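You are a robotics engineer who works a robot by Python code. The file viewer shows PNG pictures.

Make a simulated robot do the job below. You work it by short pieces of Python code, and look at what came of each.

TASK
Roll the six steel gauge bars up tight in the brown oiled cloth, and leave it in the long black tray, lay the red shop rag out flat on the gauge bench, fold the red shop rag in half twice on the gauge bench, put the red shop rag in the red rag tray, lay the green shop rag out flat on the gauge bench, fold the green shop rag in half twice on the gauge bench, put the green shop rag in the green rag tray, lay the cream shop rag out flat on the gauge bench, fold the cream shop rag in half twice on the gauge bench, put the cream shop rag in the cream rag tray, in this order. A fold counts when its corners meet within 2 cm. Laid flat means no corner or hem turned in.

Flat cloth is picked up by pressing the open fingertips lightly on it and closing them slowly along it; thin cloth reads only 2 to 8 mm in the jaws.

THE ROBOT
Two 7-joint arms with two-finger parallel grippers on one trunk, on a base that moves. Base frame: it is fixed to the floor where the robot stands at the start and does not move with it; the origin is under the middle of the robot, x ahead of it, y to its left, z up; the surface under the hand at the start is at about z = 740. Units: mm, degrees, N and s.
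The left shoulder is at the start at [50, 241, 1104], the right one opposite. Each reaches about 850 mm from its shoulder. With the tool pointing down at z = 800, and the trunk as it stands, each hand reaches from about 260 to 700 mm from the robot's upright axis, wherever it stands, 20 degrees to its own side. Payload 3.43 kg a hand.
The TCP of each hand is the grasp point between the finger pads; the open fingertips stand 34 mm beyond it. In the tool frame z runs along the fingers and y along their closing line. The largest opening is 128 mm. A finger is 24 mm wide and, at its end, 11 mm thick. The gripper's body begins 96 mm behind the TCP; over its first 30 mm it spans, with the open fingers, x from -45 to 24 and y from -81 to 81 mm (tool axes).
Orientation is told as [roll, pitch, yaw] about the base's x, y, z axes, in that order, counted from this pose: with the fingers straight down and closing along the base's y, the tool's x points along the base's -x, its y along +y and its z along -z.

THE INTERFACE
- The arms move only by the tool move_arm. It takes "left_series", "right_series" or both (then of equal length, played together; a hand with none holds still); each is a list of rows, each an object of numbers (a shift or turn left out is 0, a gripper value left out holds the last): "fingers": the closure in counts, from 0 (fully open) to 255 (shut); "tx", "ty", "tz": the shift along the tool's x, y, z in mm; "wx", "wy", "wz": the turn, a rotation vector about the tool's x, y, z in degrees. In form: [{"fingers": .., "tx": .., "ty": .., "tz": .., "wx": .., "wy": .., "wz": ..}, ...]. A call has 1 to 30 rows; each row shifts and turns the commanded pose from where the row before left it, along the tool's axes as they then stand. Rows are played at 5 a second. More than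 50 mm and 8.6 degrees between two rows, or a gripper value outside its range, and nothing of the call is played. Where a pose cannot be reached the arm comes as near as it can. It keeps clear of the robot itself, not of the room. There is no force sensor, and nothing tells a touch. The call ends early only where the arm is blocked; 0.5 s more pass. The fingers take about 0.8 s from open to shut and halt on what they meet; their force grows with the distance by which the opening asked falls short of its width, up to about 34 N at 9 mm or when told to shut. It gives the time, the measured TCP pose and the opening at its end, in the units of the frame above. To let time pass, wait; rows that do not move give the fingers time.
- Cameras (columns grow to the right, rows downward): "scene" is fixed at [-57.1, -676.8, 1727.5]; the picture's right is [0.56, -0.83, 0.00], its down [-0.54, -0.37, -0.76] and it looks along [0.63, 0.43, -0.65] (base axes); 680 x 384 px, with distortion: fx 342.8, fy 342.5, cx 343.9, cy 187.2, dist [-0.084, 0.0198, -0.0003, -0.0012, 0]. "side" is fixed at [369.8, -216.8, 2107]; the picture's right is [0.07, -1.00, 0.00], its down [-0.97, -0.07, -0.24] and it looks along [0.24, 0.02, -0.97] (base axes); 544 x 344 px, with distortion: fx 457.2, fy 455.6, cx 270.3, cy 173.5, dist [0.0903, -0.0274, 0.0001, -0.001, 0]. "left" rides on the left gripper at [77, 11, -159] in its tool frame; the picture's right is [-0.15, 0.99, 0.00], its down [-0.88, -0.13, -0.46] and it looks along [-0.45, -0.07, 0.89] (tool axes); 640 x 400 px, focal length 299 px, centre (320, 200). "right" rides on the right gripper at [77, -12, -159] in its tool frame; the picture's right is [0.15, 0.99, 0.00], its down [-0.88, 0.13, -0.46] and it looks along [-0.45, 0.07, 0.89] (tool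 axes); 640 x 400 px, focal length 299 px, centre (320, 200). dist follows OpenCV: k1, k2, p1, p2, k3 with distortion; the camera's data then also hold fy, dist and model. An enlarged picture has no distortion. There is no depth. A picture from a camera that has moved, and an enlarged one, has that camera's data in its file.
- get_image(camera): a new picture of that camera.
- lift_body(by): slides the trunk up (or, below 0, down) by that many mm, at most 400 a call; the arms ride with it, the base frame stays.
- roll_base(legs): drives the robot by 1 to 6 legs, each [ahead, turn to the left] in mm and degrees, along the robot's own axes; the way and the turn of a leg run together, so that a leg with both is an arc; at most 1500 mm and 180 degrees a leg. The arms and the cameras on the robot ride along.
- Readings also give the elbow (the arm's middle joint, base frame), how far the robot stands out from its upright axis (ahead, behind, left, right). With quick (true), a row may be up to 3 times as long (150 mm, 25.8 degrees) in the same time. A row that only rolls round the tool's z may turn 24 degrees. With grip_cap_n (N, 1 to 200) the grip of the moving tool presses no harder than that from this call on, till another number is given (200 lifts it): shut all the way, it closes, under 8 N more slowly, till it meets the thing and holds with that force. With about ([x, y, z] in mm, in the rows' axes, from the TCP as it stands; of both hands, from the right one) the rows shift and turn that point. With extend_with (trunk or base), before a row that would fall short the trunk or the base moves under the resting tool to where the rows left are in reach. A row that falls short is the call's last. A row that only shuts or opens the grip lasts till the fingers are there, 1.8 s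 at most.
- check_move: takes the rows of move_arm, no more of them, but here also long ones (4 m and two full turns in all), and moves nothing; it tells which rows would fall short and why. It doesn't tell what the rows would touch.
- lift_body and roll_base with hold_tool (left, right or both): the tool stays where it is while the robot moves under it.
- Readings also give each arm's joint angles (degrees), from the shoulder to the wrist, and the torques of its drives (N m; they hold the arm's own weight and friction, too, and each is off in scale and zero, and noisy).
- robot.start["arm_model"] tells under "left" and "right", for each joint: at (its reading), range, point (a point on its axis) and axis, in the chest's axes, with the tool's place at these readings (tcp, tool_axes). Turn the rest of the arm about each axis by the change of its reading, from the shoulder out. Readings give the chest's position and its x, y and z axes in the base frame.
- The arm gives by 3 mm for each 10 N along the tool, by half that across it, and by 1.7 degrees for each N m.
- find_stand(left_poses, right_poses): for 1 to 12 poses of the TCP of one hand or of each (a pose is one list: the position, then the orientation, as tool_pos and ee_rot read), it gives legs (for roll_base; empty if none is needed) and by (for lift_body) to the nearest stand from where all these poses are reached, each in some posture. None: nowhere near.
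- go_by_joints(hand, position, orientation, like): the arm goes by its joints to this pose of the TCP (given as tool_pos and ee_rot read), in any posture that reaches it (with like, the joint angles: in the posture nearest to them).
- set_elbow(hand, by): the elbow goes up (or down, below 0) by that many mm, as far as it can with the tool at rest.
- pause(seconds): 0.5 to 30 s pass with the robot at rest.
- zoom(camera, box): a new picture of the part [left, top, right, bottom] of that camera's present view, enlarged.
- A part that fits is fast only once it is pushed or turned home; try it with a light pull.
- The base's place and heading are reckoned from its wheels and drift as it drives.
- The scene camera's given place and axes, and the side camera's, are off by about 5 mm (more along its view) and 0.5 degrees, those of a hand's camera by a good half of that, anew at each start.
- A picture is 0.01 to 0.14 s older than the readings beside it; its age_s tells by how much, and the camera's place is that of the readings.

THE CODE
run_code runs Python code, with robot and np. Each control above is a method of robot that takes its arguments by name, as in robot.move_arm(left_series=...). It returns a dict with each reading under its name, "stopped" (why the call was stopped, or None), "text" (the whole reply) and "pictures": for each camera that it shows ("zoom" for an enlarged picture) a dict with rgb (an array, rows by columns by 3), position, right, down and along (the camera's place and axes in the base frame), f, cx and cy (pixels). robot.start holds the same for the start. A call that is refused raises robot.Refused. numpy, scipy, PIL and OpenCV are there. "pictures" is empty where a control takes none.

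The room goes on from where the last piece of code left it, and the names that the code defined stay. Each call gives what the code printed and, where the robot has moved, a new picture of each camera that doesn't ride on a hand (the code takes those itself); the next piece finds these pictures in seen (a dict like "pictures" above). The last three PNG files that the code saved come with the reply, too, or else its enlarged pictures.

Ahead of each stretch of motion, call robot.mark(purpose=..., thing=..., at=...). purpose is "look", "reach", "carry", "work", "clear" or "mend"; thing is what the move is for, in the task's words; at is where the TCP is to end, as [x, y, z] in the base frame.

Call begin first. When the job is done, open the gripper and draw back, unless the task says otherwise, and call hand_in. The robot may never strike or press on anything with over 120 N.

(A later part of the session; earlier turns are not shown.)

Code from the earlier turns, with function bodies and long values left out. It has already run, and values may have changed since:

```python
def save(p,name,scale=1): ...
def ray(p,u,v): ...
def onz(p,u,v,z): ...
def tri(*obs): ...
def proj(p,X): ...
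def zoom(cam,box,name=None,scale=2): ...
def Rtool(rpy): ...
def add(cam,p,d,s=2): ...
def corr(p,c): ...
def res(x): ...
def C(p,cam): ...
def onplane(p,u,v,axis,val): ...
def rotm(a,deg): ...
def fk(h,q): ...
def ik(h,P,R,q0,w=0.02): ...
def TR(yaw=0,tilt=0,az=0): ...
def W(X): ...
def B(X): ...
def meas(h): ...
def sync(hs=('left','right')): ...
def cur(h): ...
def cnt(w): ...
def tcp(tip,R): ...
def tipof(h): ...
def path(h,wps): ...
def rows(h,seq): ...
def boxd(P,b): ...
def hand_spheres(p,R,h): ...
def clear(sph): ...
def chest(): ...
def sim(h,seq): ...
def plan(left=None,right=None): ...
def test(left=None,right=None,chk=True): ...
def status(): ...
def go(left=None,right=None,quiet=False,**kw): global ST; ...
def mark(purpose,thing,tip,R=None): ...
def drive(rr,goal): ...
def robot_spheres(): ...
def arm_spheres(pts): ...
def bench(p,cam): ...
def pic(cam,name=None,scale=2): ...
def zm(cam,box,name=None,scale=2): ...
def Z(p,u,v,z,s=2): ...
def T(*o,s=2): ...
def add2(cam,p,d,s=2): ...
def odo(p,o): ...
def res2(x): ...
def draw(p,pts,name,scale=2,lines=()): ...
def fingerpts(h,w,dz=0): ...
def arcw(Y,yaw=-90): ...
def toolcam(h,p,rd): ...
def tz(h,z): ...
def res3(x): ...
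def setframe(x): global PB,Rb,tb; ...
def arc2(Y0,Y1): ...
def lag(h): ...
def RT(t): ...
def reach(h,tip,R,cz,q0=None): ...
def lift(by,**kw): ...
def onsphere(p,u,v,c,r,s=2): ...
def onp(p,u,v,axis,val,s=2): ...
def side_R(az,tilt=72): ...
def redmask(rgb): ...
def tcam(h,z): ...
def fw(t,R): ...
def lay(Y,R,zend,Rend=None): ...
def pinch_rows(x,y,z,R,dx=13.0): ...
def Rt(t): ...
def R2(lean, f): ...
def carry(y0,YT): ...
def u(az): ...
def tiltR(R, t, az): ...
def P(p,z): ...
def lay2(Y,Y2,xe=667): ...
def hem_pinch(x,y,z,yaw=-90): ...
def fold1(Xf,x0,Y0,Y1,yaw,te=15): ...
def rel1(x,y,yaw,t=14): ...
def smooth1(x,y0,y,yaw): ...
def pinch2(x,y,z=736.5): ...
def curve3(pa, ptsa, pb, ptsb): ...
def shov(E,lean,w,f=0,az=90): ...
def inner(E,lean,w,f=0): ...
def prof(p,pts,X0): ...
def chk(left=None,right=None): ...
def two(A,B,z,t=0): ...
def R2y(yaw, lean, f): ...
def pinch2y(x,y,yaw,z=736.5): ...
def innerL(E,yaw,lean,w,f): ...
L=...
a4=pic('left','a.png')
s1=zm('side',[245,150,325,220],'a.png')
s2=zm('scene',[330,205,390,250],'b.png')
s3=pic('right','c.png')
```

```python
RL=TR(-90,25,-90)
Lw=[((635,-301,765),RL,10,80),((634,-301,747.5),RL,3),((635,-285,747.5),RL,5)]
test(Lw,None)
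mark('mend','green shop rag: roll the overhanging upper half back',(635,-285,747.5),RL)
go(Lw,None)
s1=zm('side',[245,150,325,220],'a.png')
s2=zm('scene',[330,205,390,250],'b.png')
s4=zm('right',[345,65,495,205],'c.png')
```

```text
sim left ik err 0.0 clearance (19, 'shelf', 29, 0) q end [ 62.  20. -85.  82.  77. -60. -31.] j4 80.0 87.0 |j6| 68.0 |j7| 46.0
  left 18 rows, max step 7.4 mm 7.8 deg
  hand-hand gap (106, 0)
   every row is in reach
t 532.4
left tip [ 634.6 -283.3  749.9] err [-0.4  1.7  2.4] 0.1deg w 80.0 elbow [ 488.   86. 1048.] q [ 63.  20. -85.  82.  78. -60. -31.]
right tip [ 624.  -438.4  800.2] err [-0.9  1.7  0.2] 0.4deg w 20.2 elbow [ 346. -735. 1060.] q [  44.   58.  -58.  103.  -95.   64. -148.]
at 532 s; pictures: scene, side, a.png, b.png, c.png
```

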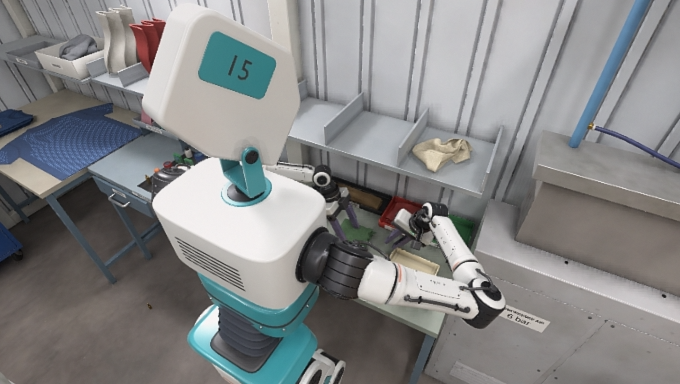

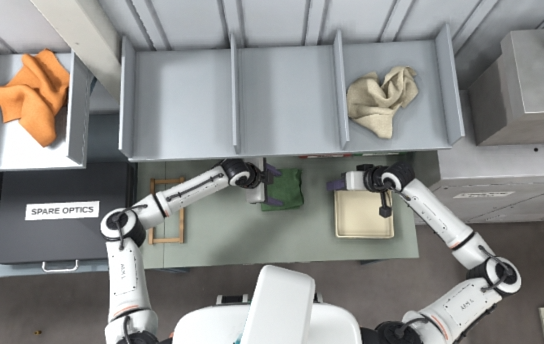

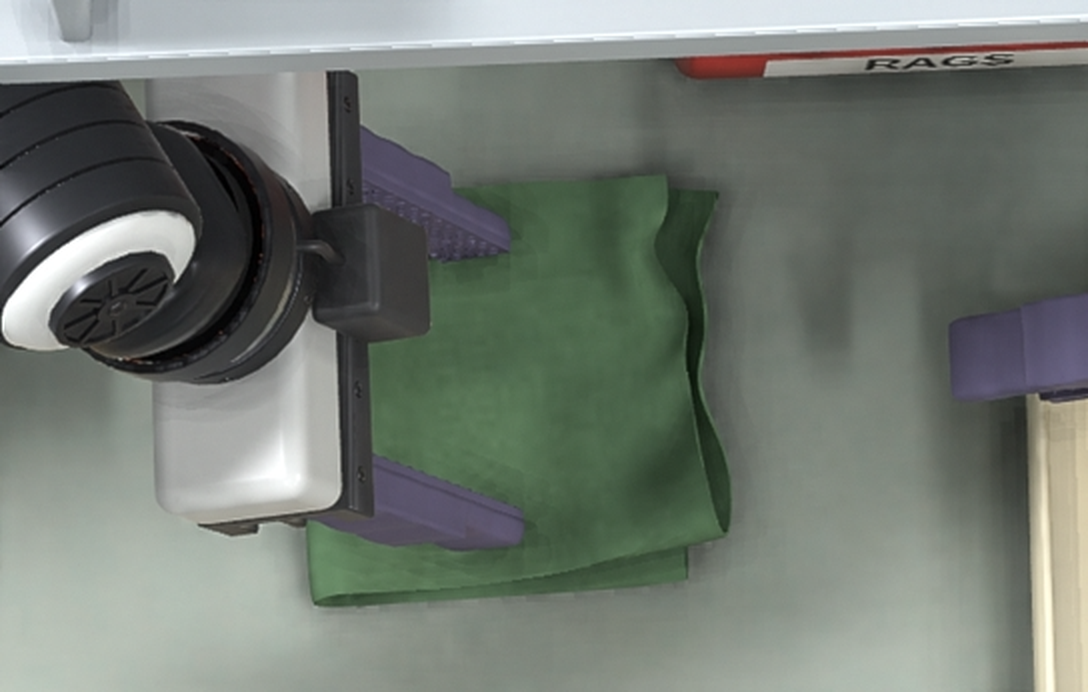

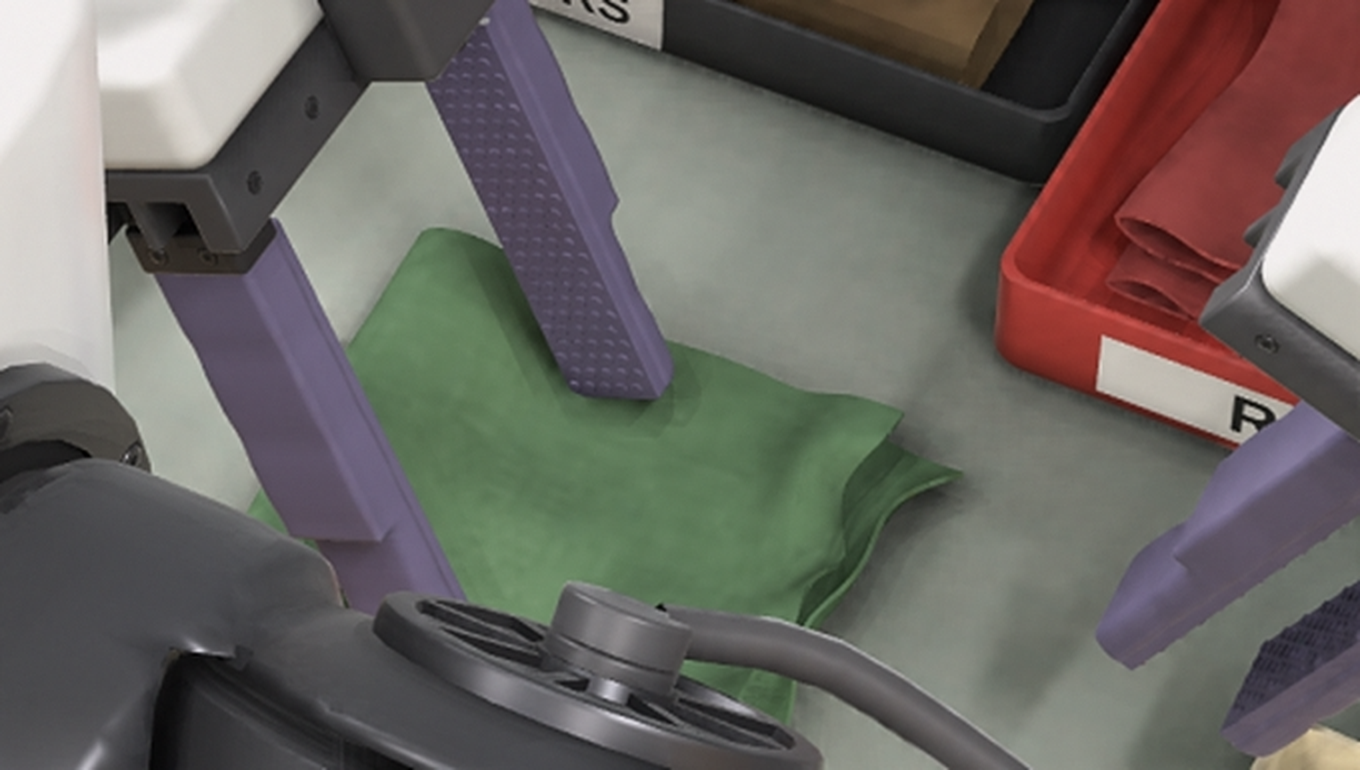

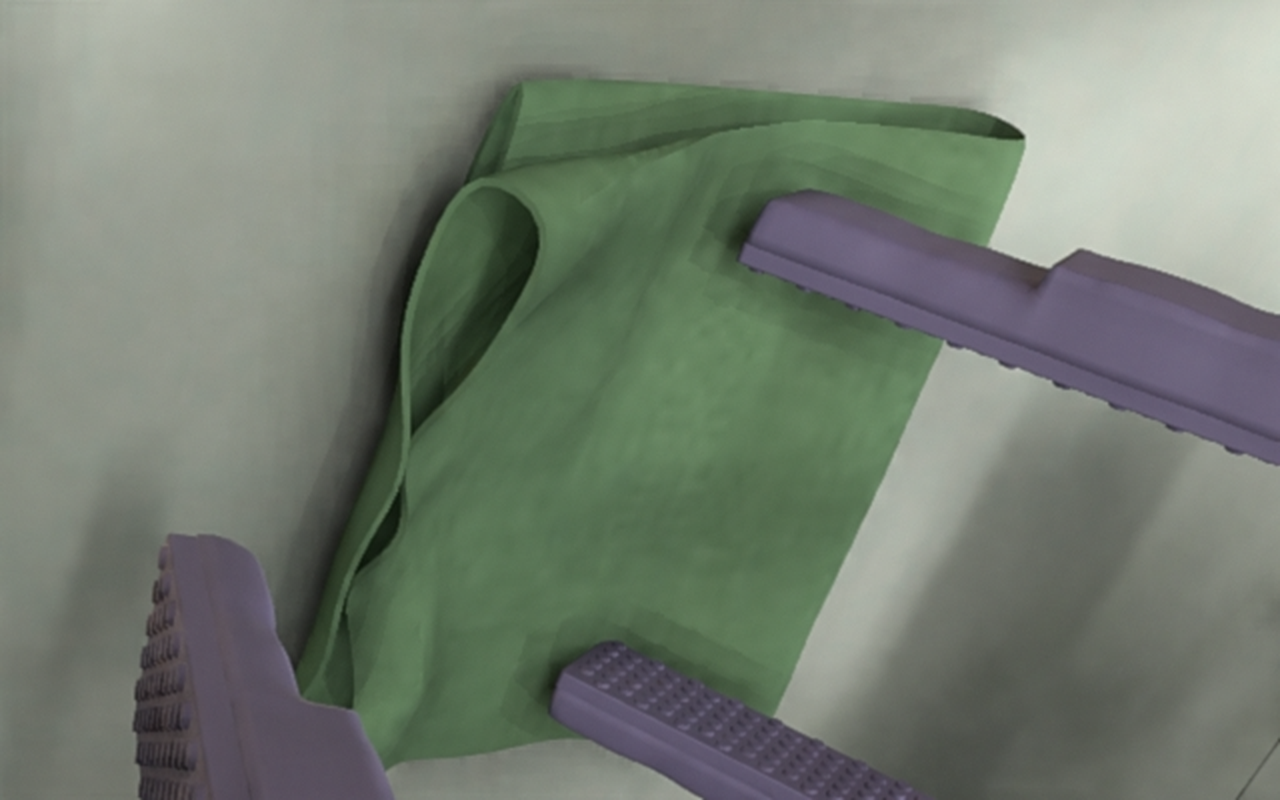

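```python
print('c4',T((s1,666,177),(s2,903,413)))
print('c3',T((s1,718,192),(s2,963,472)))
print('near up',T((s1,724,536),(s4,492,180)))
print('near low',Z(s1,687,579,742),Z(s4,521,84,742))
print('spine near',Z(s1,314,600,746),Z(s4,1025,138,746), 'far',Z(s2,425,232,747))
s5=pic('left','a.png')
s6=zm('scene',[360,220,378,238],'b.png')
s7=zm('side',[285,163,305,183],'c.png')
```

```text
c4 (array([ 698.9, -345. ,  754.1]), array([0.1, 0.1]))
c3 (array([ 695.4, -361.7,  746.7]), array([0.2, 0.2]))
near up (array([ 582.8, -356.5,  758.1]), array([0.6, 0.6]))
near low [ 573.2 -345.6  742. ] [ 572.1 -342.3  742. ]
spine near [ 570.2 -230.1  746. ] [ 570.4 -223.   746. ] far [ 704.1 -221.   747. ]
at 532 s; pictures: a.png, b.png, c.png
```

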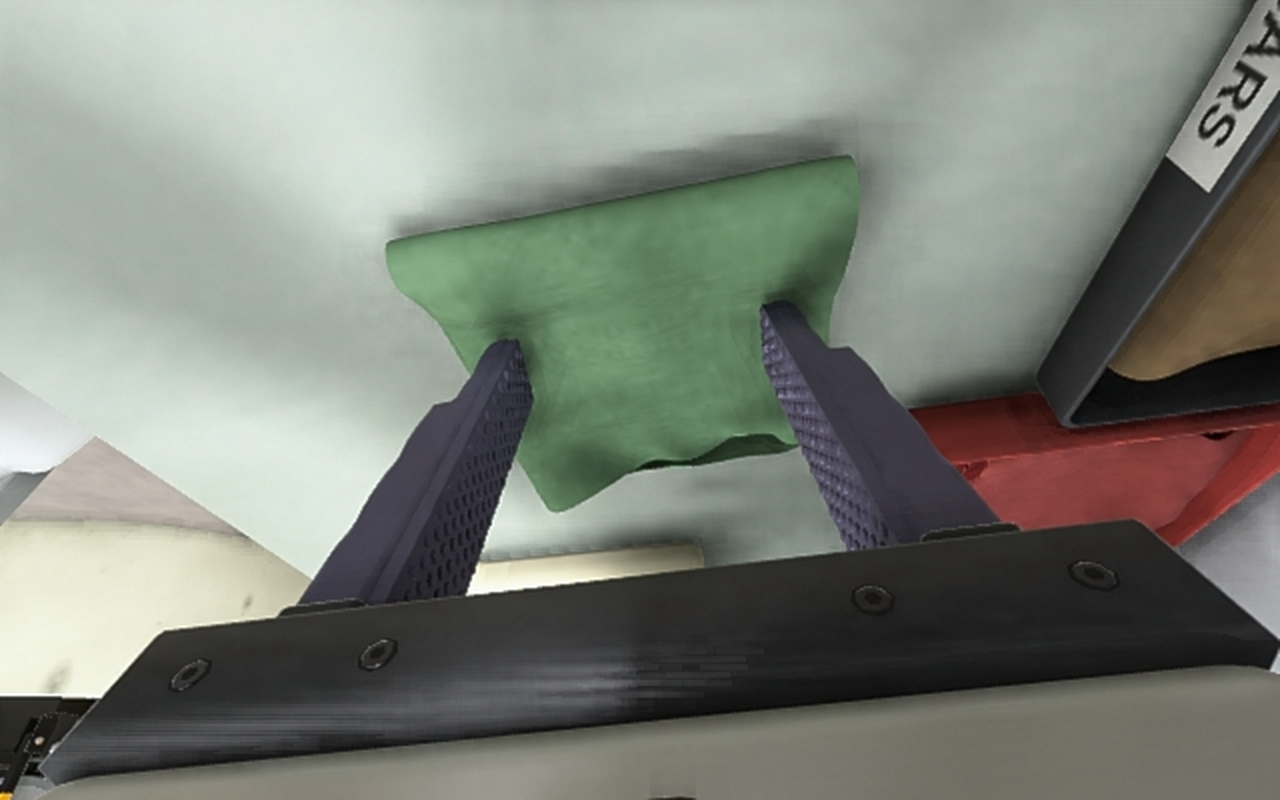

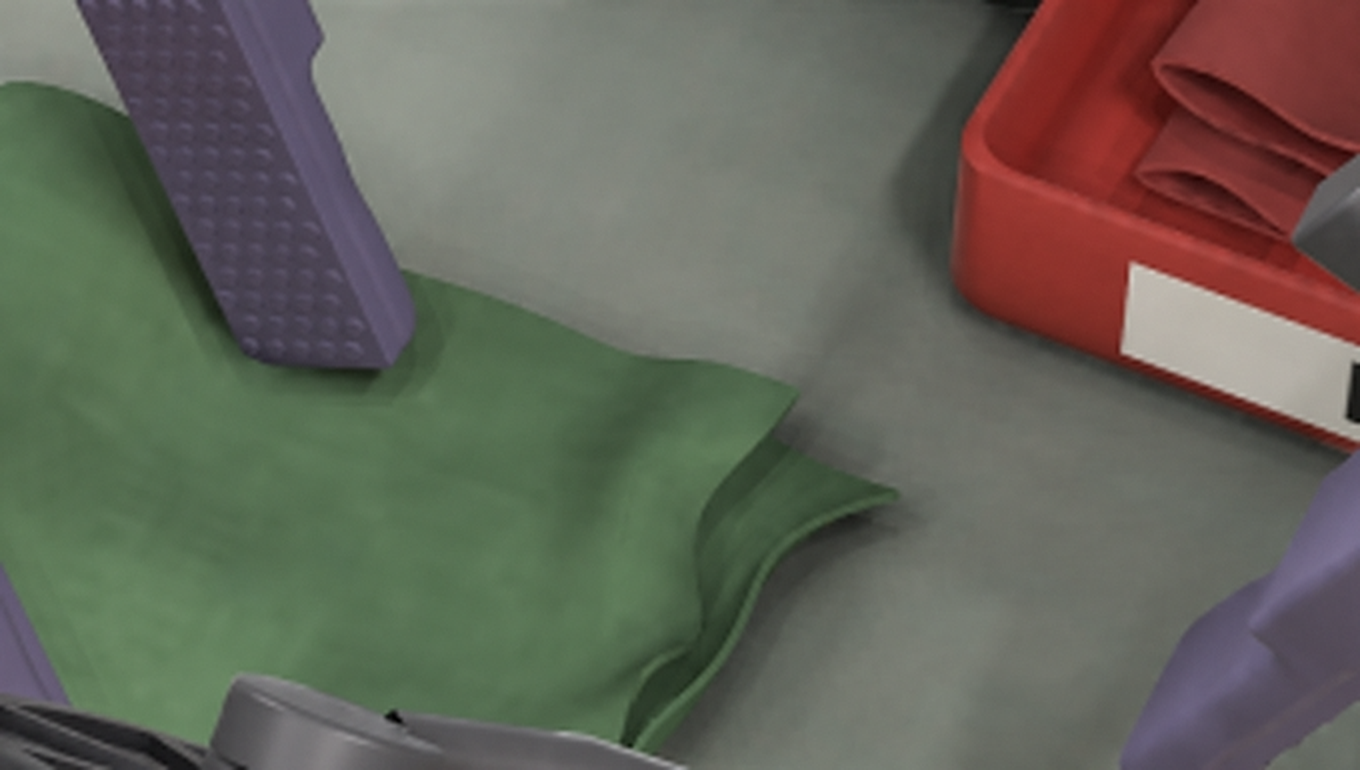

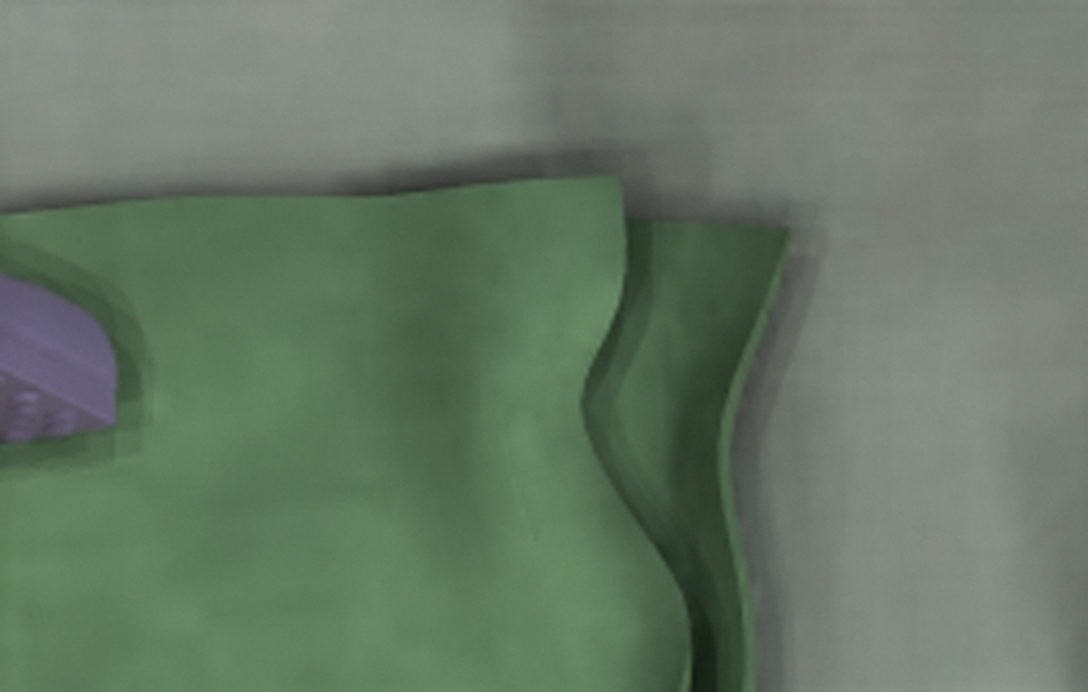

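```python
def lowf(E,lean,w,f=0): # pose from the -Y pad's end edge
    R=R2(lean,f);c=R[:,1]*np.sign(R[1,1]);return (np.array(E,float)+c*w/2,R)
Rw=[(*lowf((684,-350,764),-30,30,2),7,30),(*lowf((684,-349.5,744),-30,30,2),4),(*lowf((685,-332.5,744.5),-30,30,2),6)]
Lw=[(None,None,11),((633,-277,748.3),RL,6)]
test(Lw,Rw)
mark('mend','green shop rag: slide the inner corner back onto the others',*lowf((685,-332.5,744.5),-30,30,2))
go(Lw,Rw)
s1=zm('side',[245,150,325,220],'a.png')
s2=zm('scene',[330,205,390,250],'b.png')
s4=pic('right','c.png')
```

```text
sim left ik err 0.0 clearance (62, 'shelf', 26, 0) q end [ 62.  21. -85.  83.  78. -59. -31.] j4 82.0 83.0 |j6| 59.0 |j7| 31.0
 sim right ik err 0.0 clearance (36, 'shelf', 8, 1) q end [  51.   31.  -64.   77.  -99.   67. -148.] j4 77.0 101.0 |j6| 69.0 |j7| 149.0
  left 17 rows, max step 1.9 mm 0.0 deg
  right 17 rows, max step 23.6 mm 0.9 deg
  hand-hand gap (65, 16)
   every row is in reach
t 536.2
left tip [ 631.9 -276.4  750.6] err [-1.1  0.5  2.3] 0.3deg w 80.0 elbow [ 486.   93. 1045.] q [ 62.  21. -85.  84.  78. -60. -31.]
right tip [ 683.9 -320.3  755.1] err [-0.9 -0.6  3.2] 0.4deg w 30.3 elbow [ 432. -630. 1018.] q [  51.   32.  -64.   78.  -99.   67. -147.]
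at 536 s; pictures: scene, side, a.png, b.png, c.png
```

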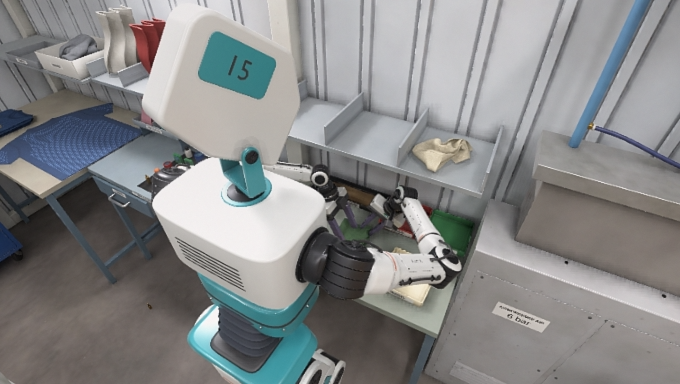

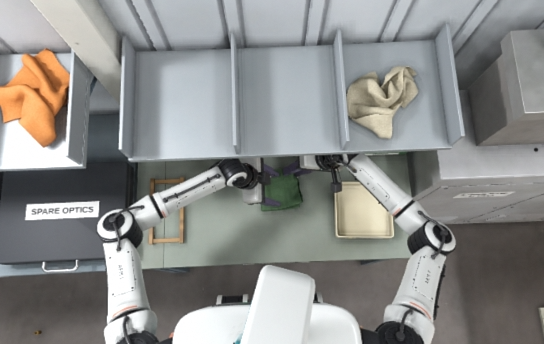

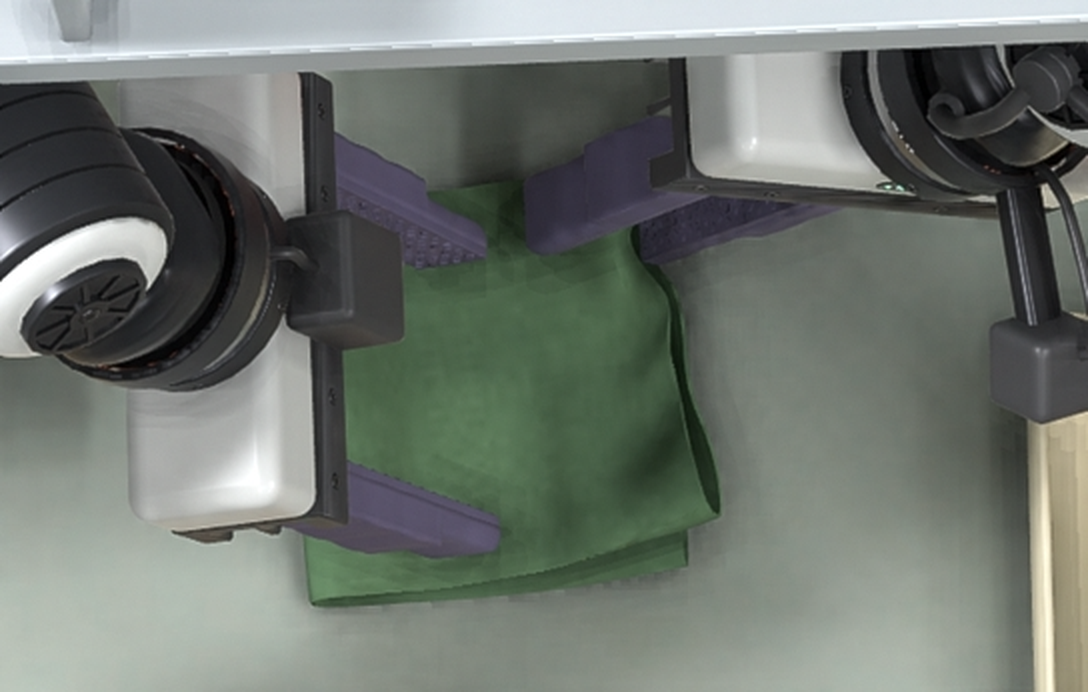

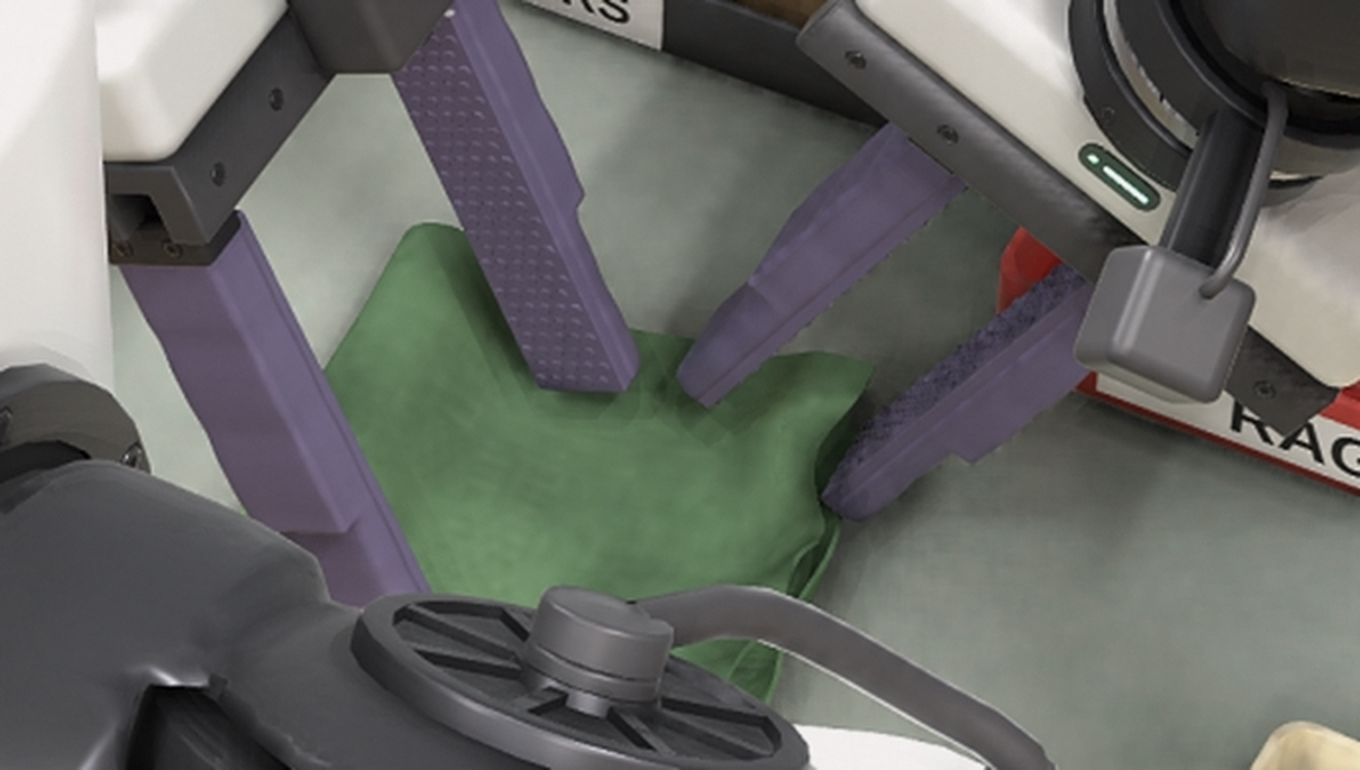

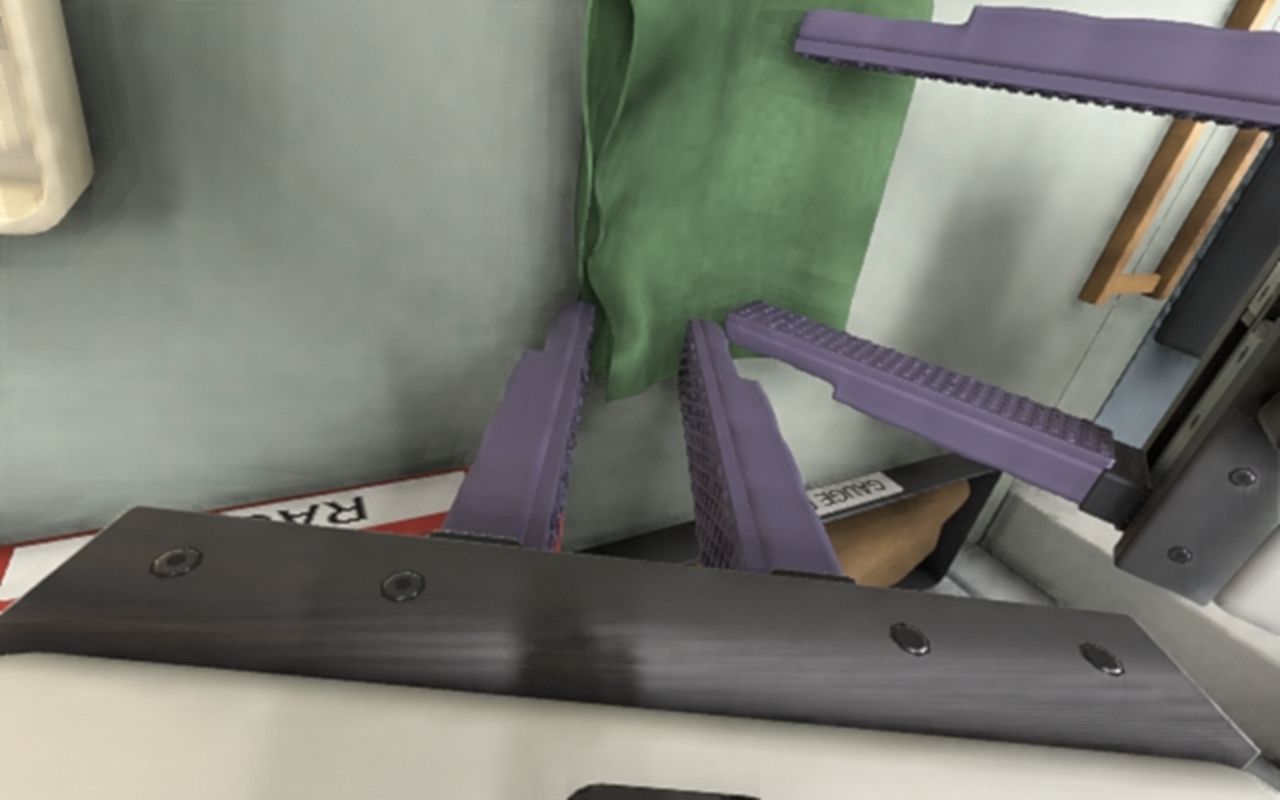

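```python
Rw=[(*lowf((684,-343,758),-30,30,2),3),(*lowf((660,-358,778),-28,30,4),3),(*lowf((598,-356,780),-24,30,6),4)]
test(None,Rw)
mark('mend','green shop rag: press the raised near corner down',*lowf((598,-356,780),-24,30,6))
go(None,Rw)
s1=zm('side',[245,150,325,220],'a.png')
s2=zm('scene',[330,205,390,250],'b.png')
s4=pic('right','c.png')
```

```text
sim right ik err 0.0 clearance (38, 'shelf', 29, 6) q end [  47.   46.  -65.  109. -110.   69. -127.] j4 78.0 109.0 |j6| 69.0 |j7| 147.0
  right 10 rows, max step 19.6 mm 1.1 deg
  hand-hand gap (67, 0)
   every row is in reach
t 538.6
left tip [ 632.1 -276.6  750.6] err [-0.9  0.3  2.3] 0.3deg w 80.0 elbow [ 482.   91. 1046.] q [ 62.  21. -85.  84.  78. -60. -31.]
right tip [ 597.3 -342.   786.7] err [0.  0.3 0.7] 0.3deg w 30.2 elbow [ 389. -691. 1031.] q [  48.   46.  -66.  109. -110.   69. -126.]
at 539 s; pictures: scene, side, a.png, b.png, c.png
```

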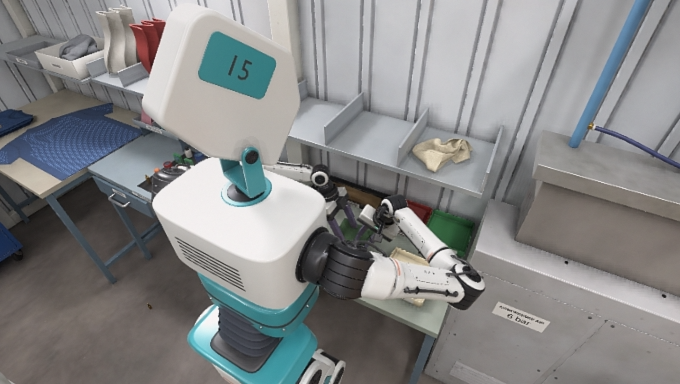

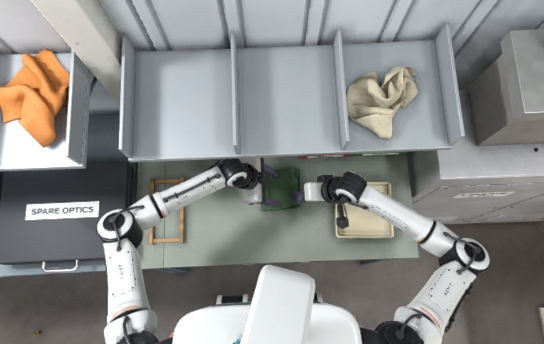

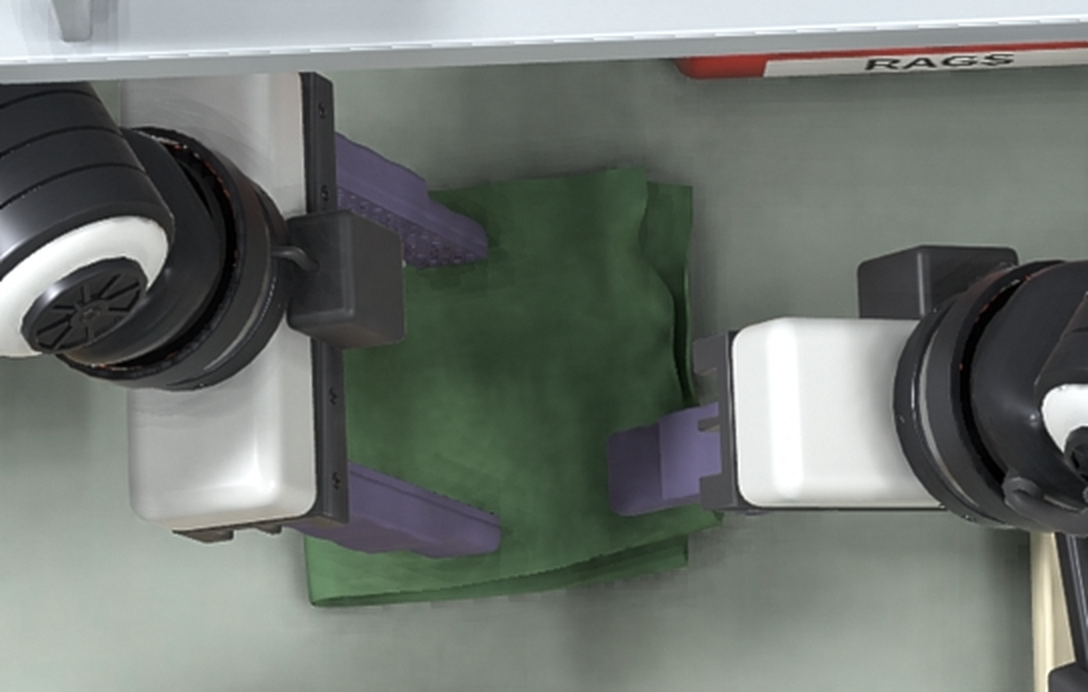

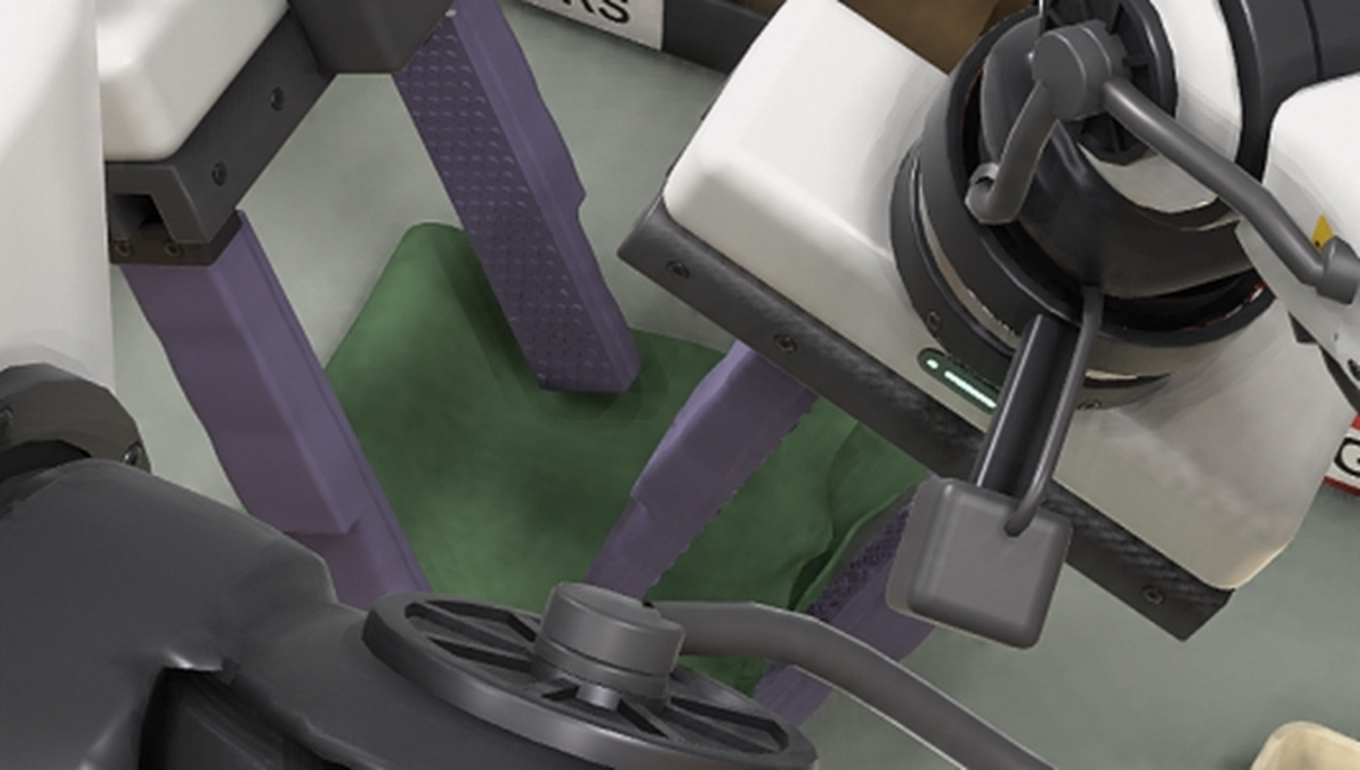

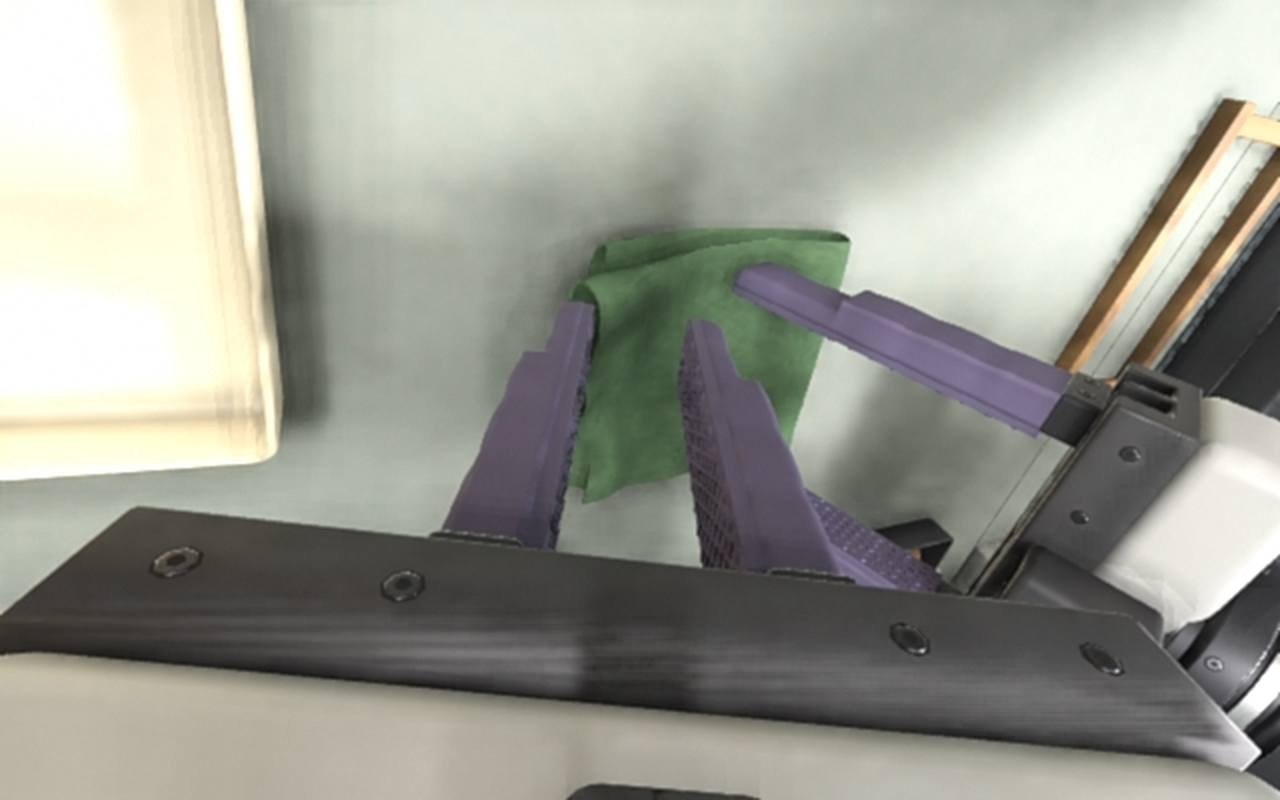

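```python
RV=TR(-135,32,-95)
Lw=[((634,-275,768),RL,2),((742,-268,786),RV,7,40)]
test(Lw,None)
mark('look','green shop rag: hidden lower corners',(742,-268,786),RV)
go(Lw,None)
s1=zm('side',[245,150,325,220],'a.png')
s5=zm('left',[190,140,370,250],'b.png')
s6=zm('left',[210,155,290,205],'c.png')
```

```text
sim left ik err 0.0 clearance (17, 'shelf', 24, 8) q end [  67.   10.  -75.   48.   95.  -67. -107.] j4 48.0 85.0 |j6| 67.0 |j7| 107.0
  left 9 rows, max step 22.1 mm 6.4 deg
  hand-hand gap (75, 0)
   every row is in reach
t 541.5
left tip [ 742.6 -267.1  785.5] err [ 0.6  0.6 -0.3] 0.6deg w 39.6 elbow [ 505.   36. 1063.] q [  66.   10.  -75.   48.   94.  -68. -106.]
right tip [ 597.4 -341.7  787. ] err [0.1 0.6 0.9] 0.1deg w 30.2 elbow [ 389. -691. 1031.] q [  48.   46.  -66.  109. -110.   69. -126.]
at 542 s; pictures: scene, side, a.png, b.png, c.png
```

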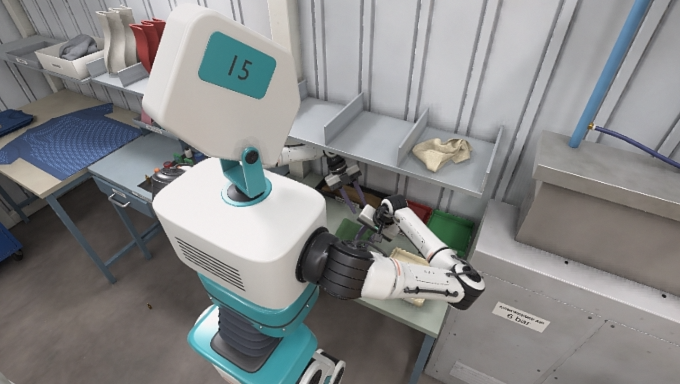

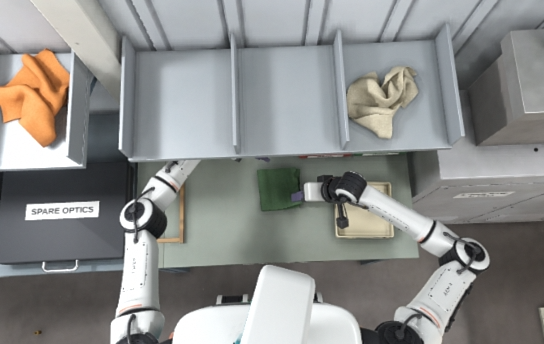

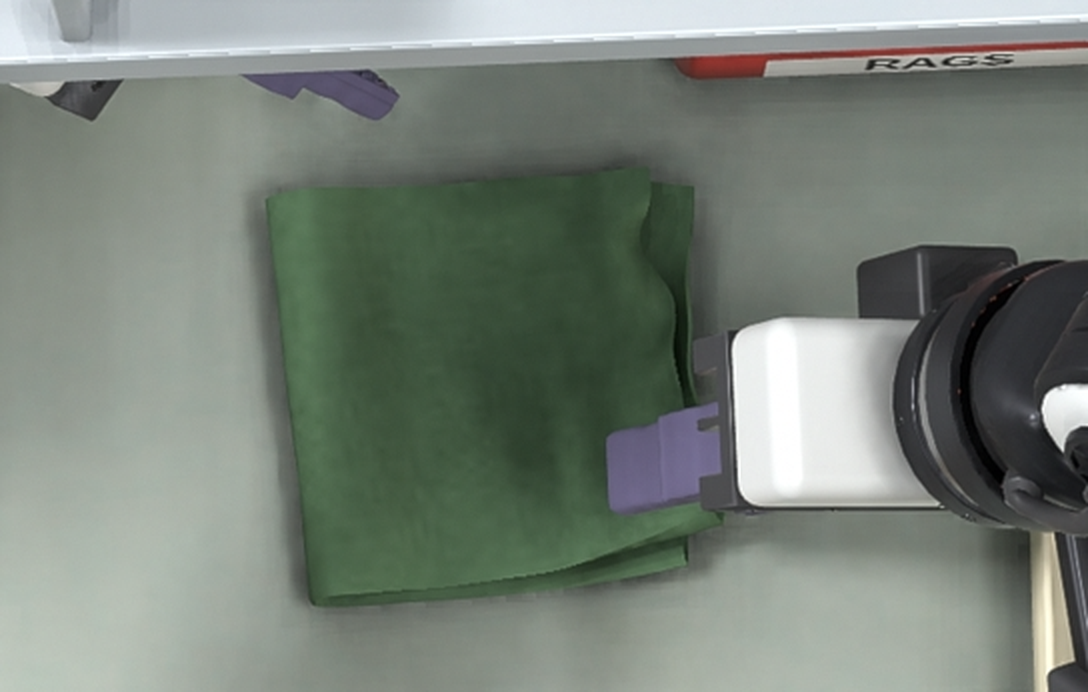

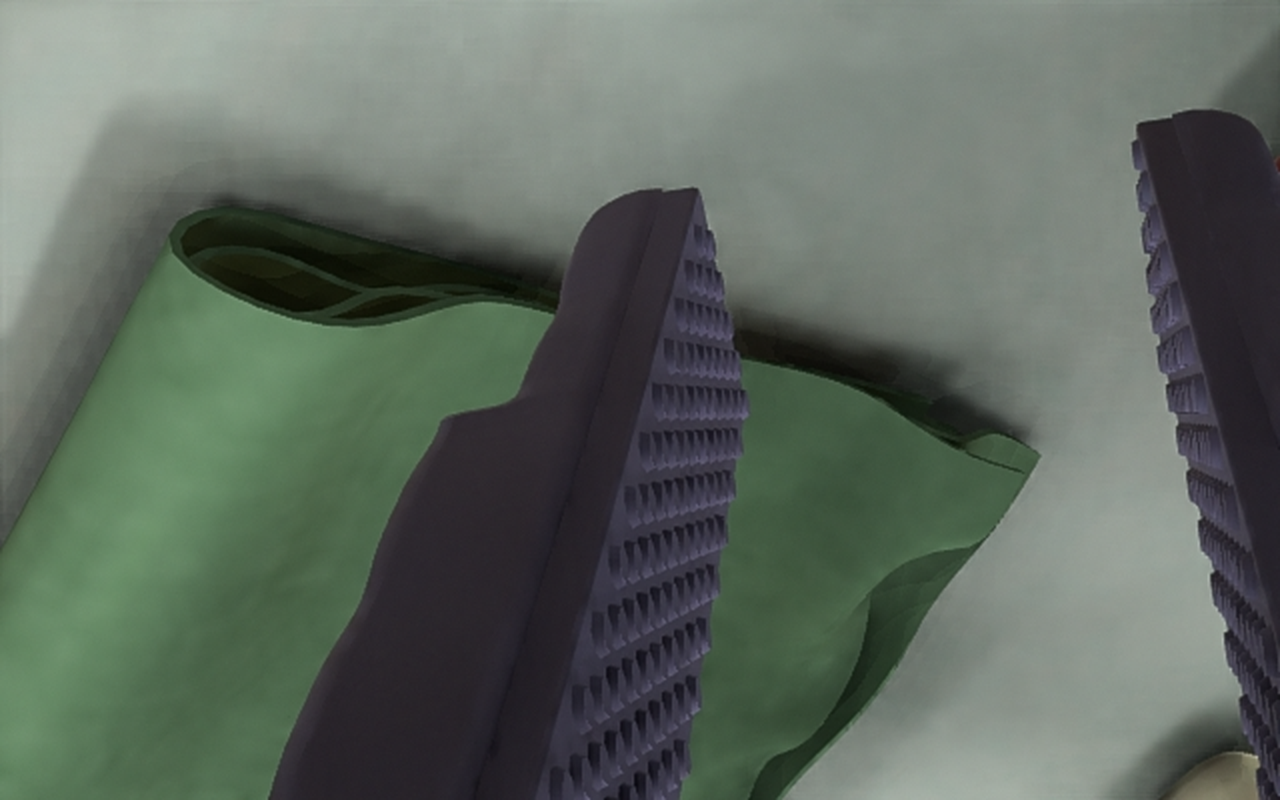

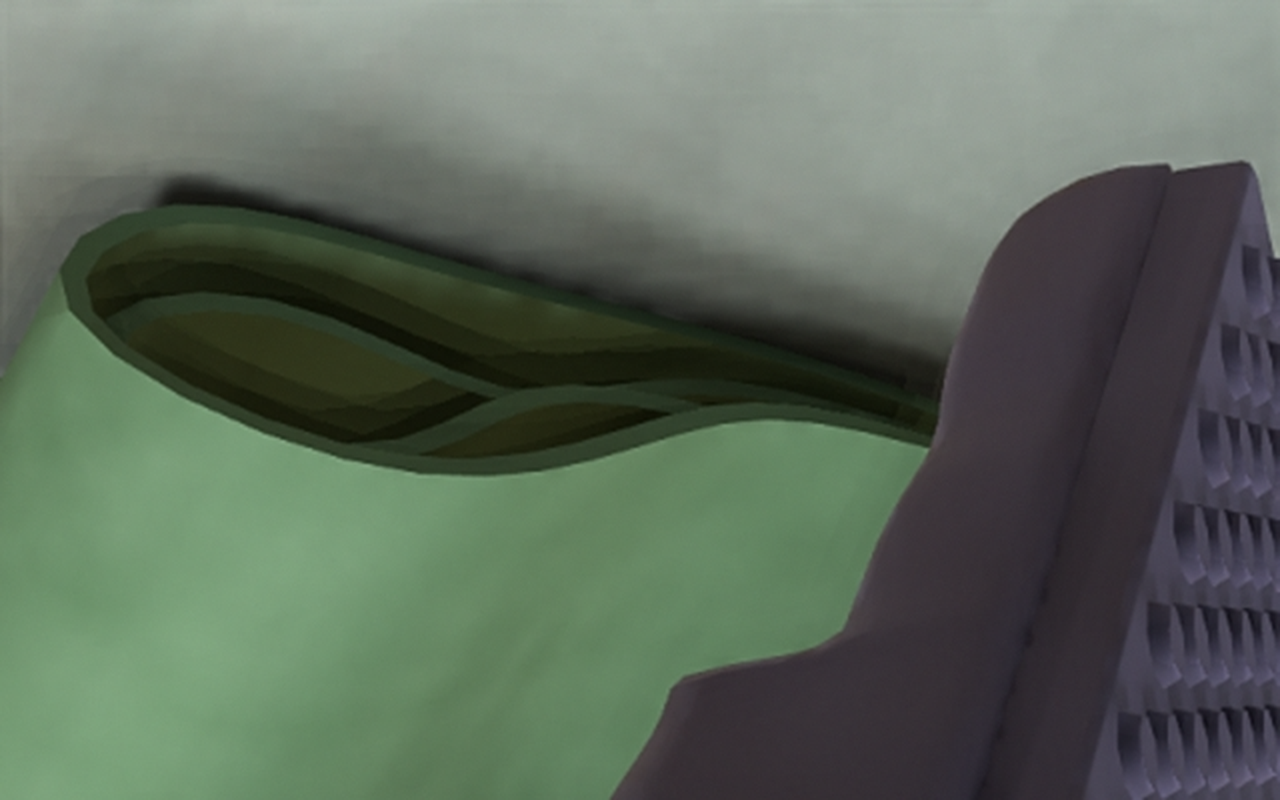

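```python
s7=zm('left',[290,175,346,215],'a.png')
from PIL import Image
im=s7['rgb'].astype(float)/255
Image.fromarray((np.clip(im**0.55*1.2,0,1)*255).astype(np.uint8)).resize((1280,800),Image.LANCZOS).save('b.png')
print(Z(s1,267,198,748),Z(s1,649,168,754),Z(s1,694,187,745))
```

```text
[ 698.4 -219.4  748. ] [ 702.  -339.7  754. ] [ 697.6 -354.2  745. ]
at 542 s; pictures: a.png, b.png
```

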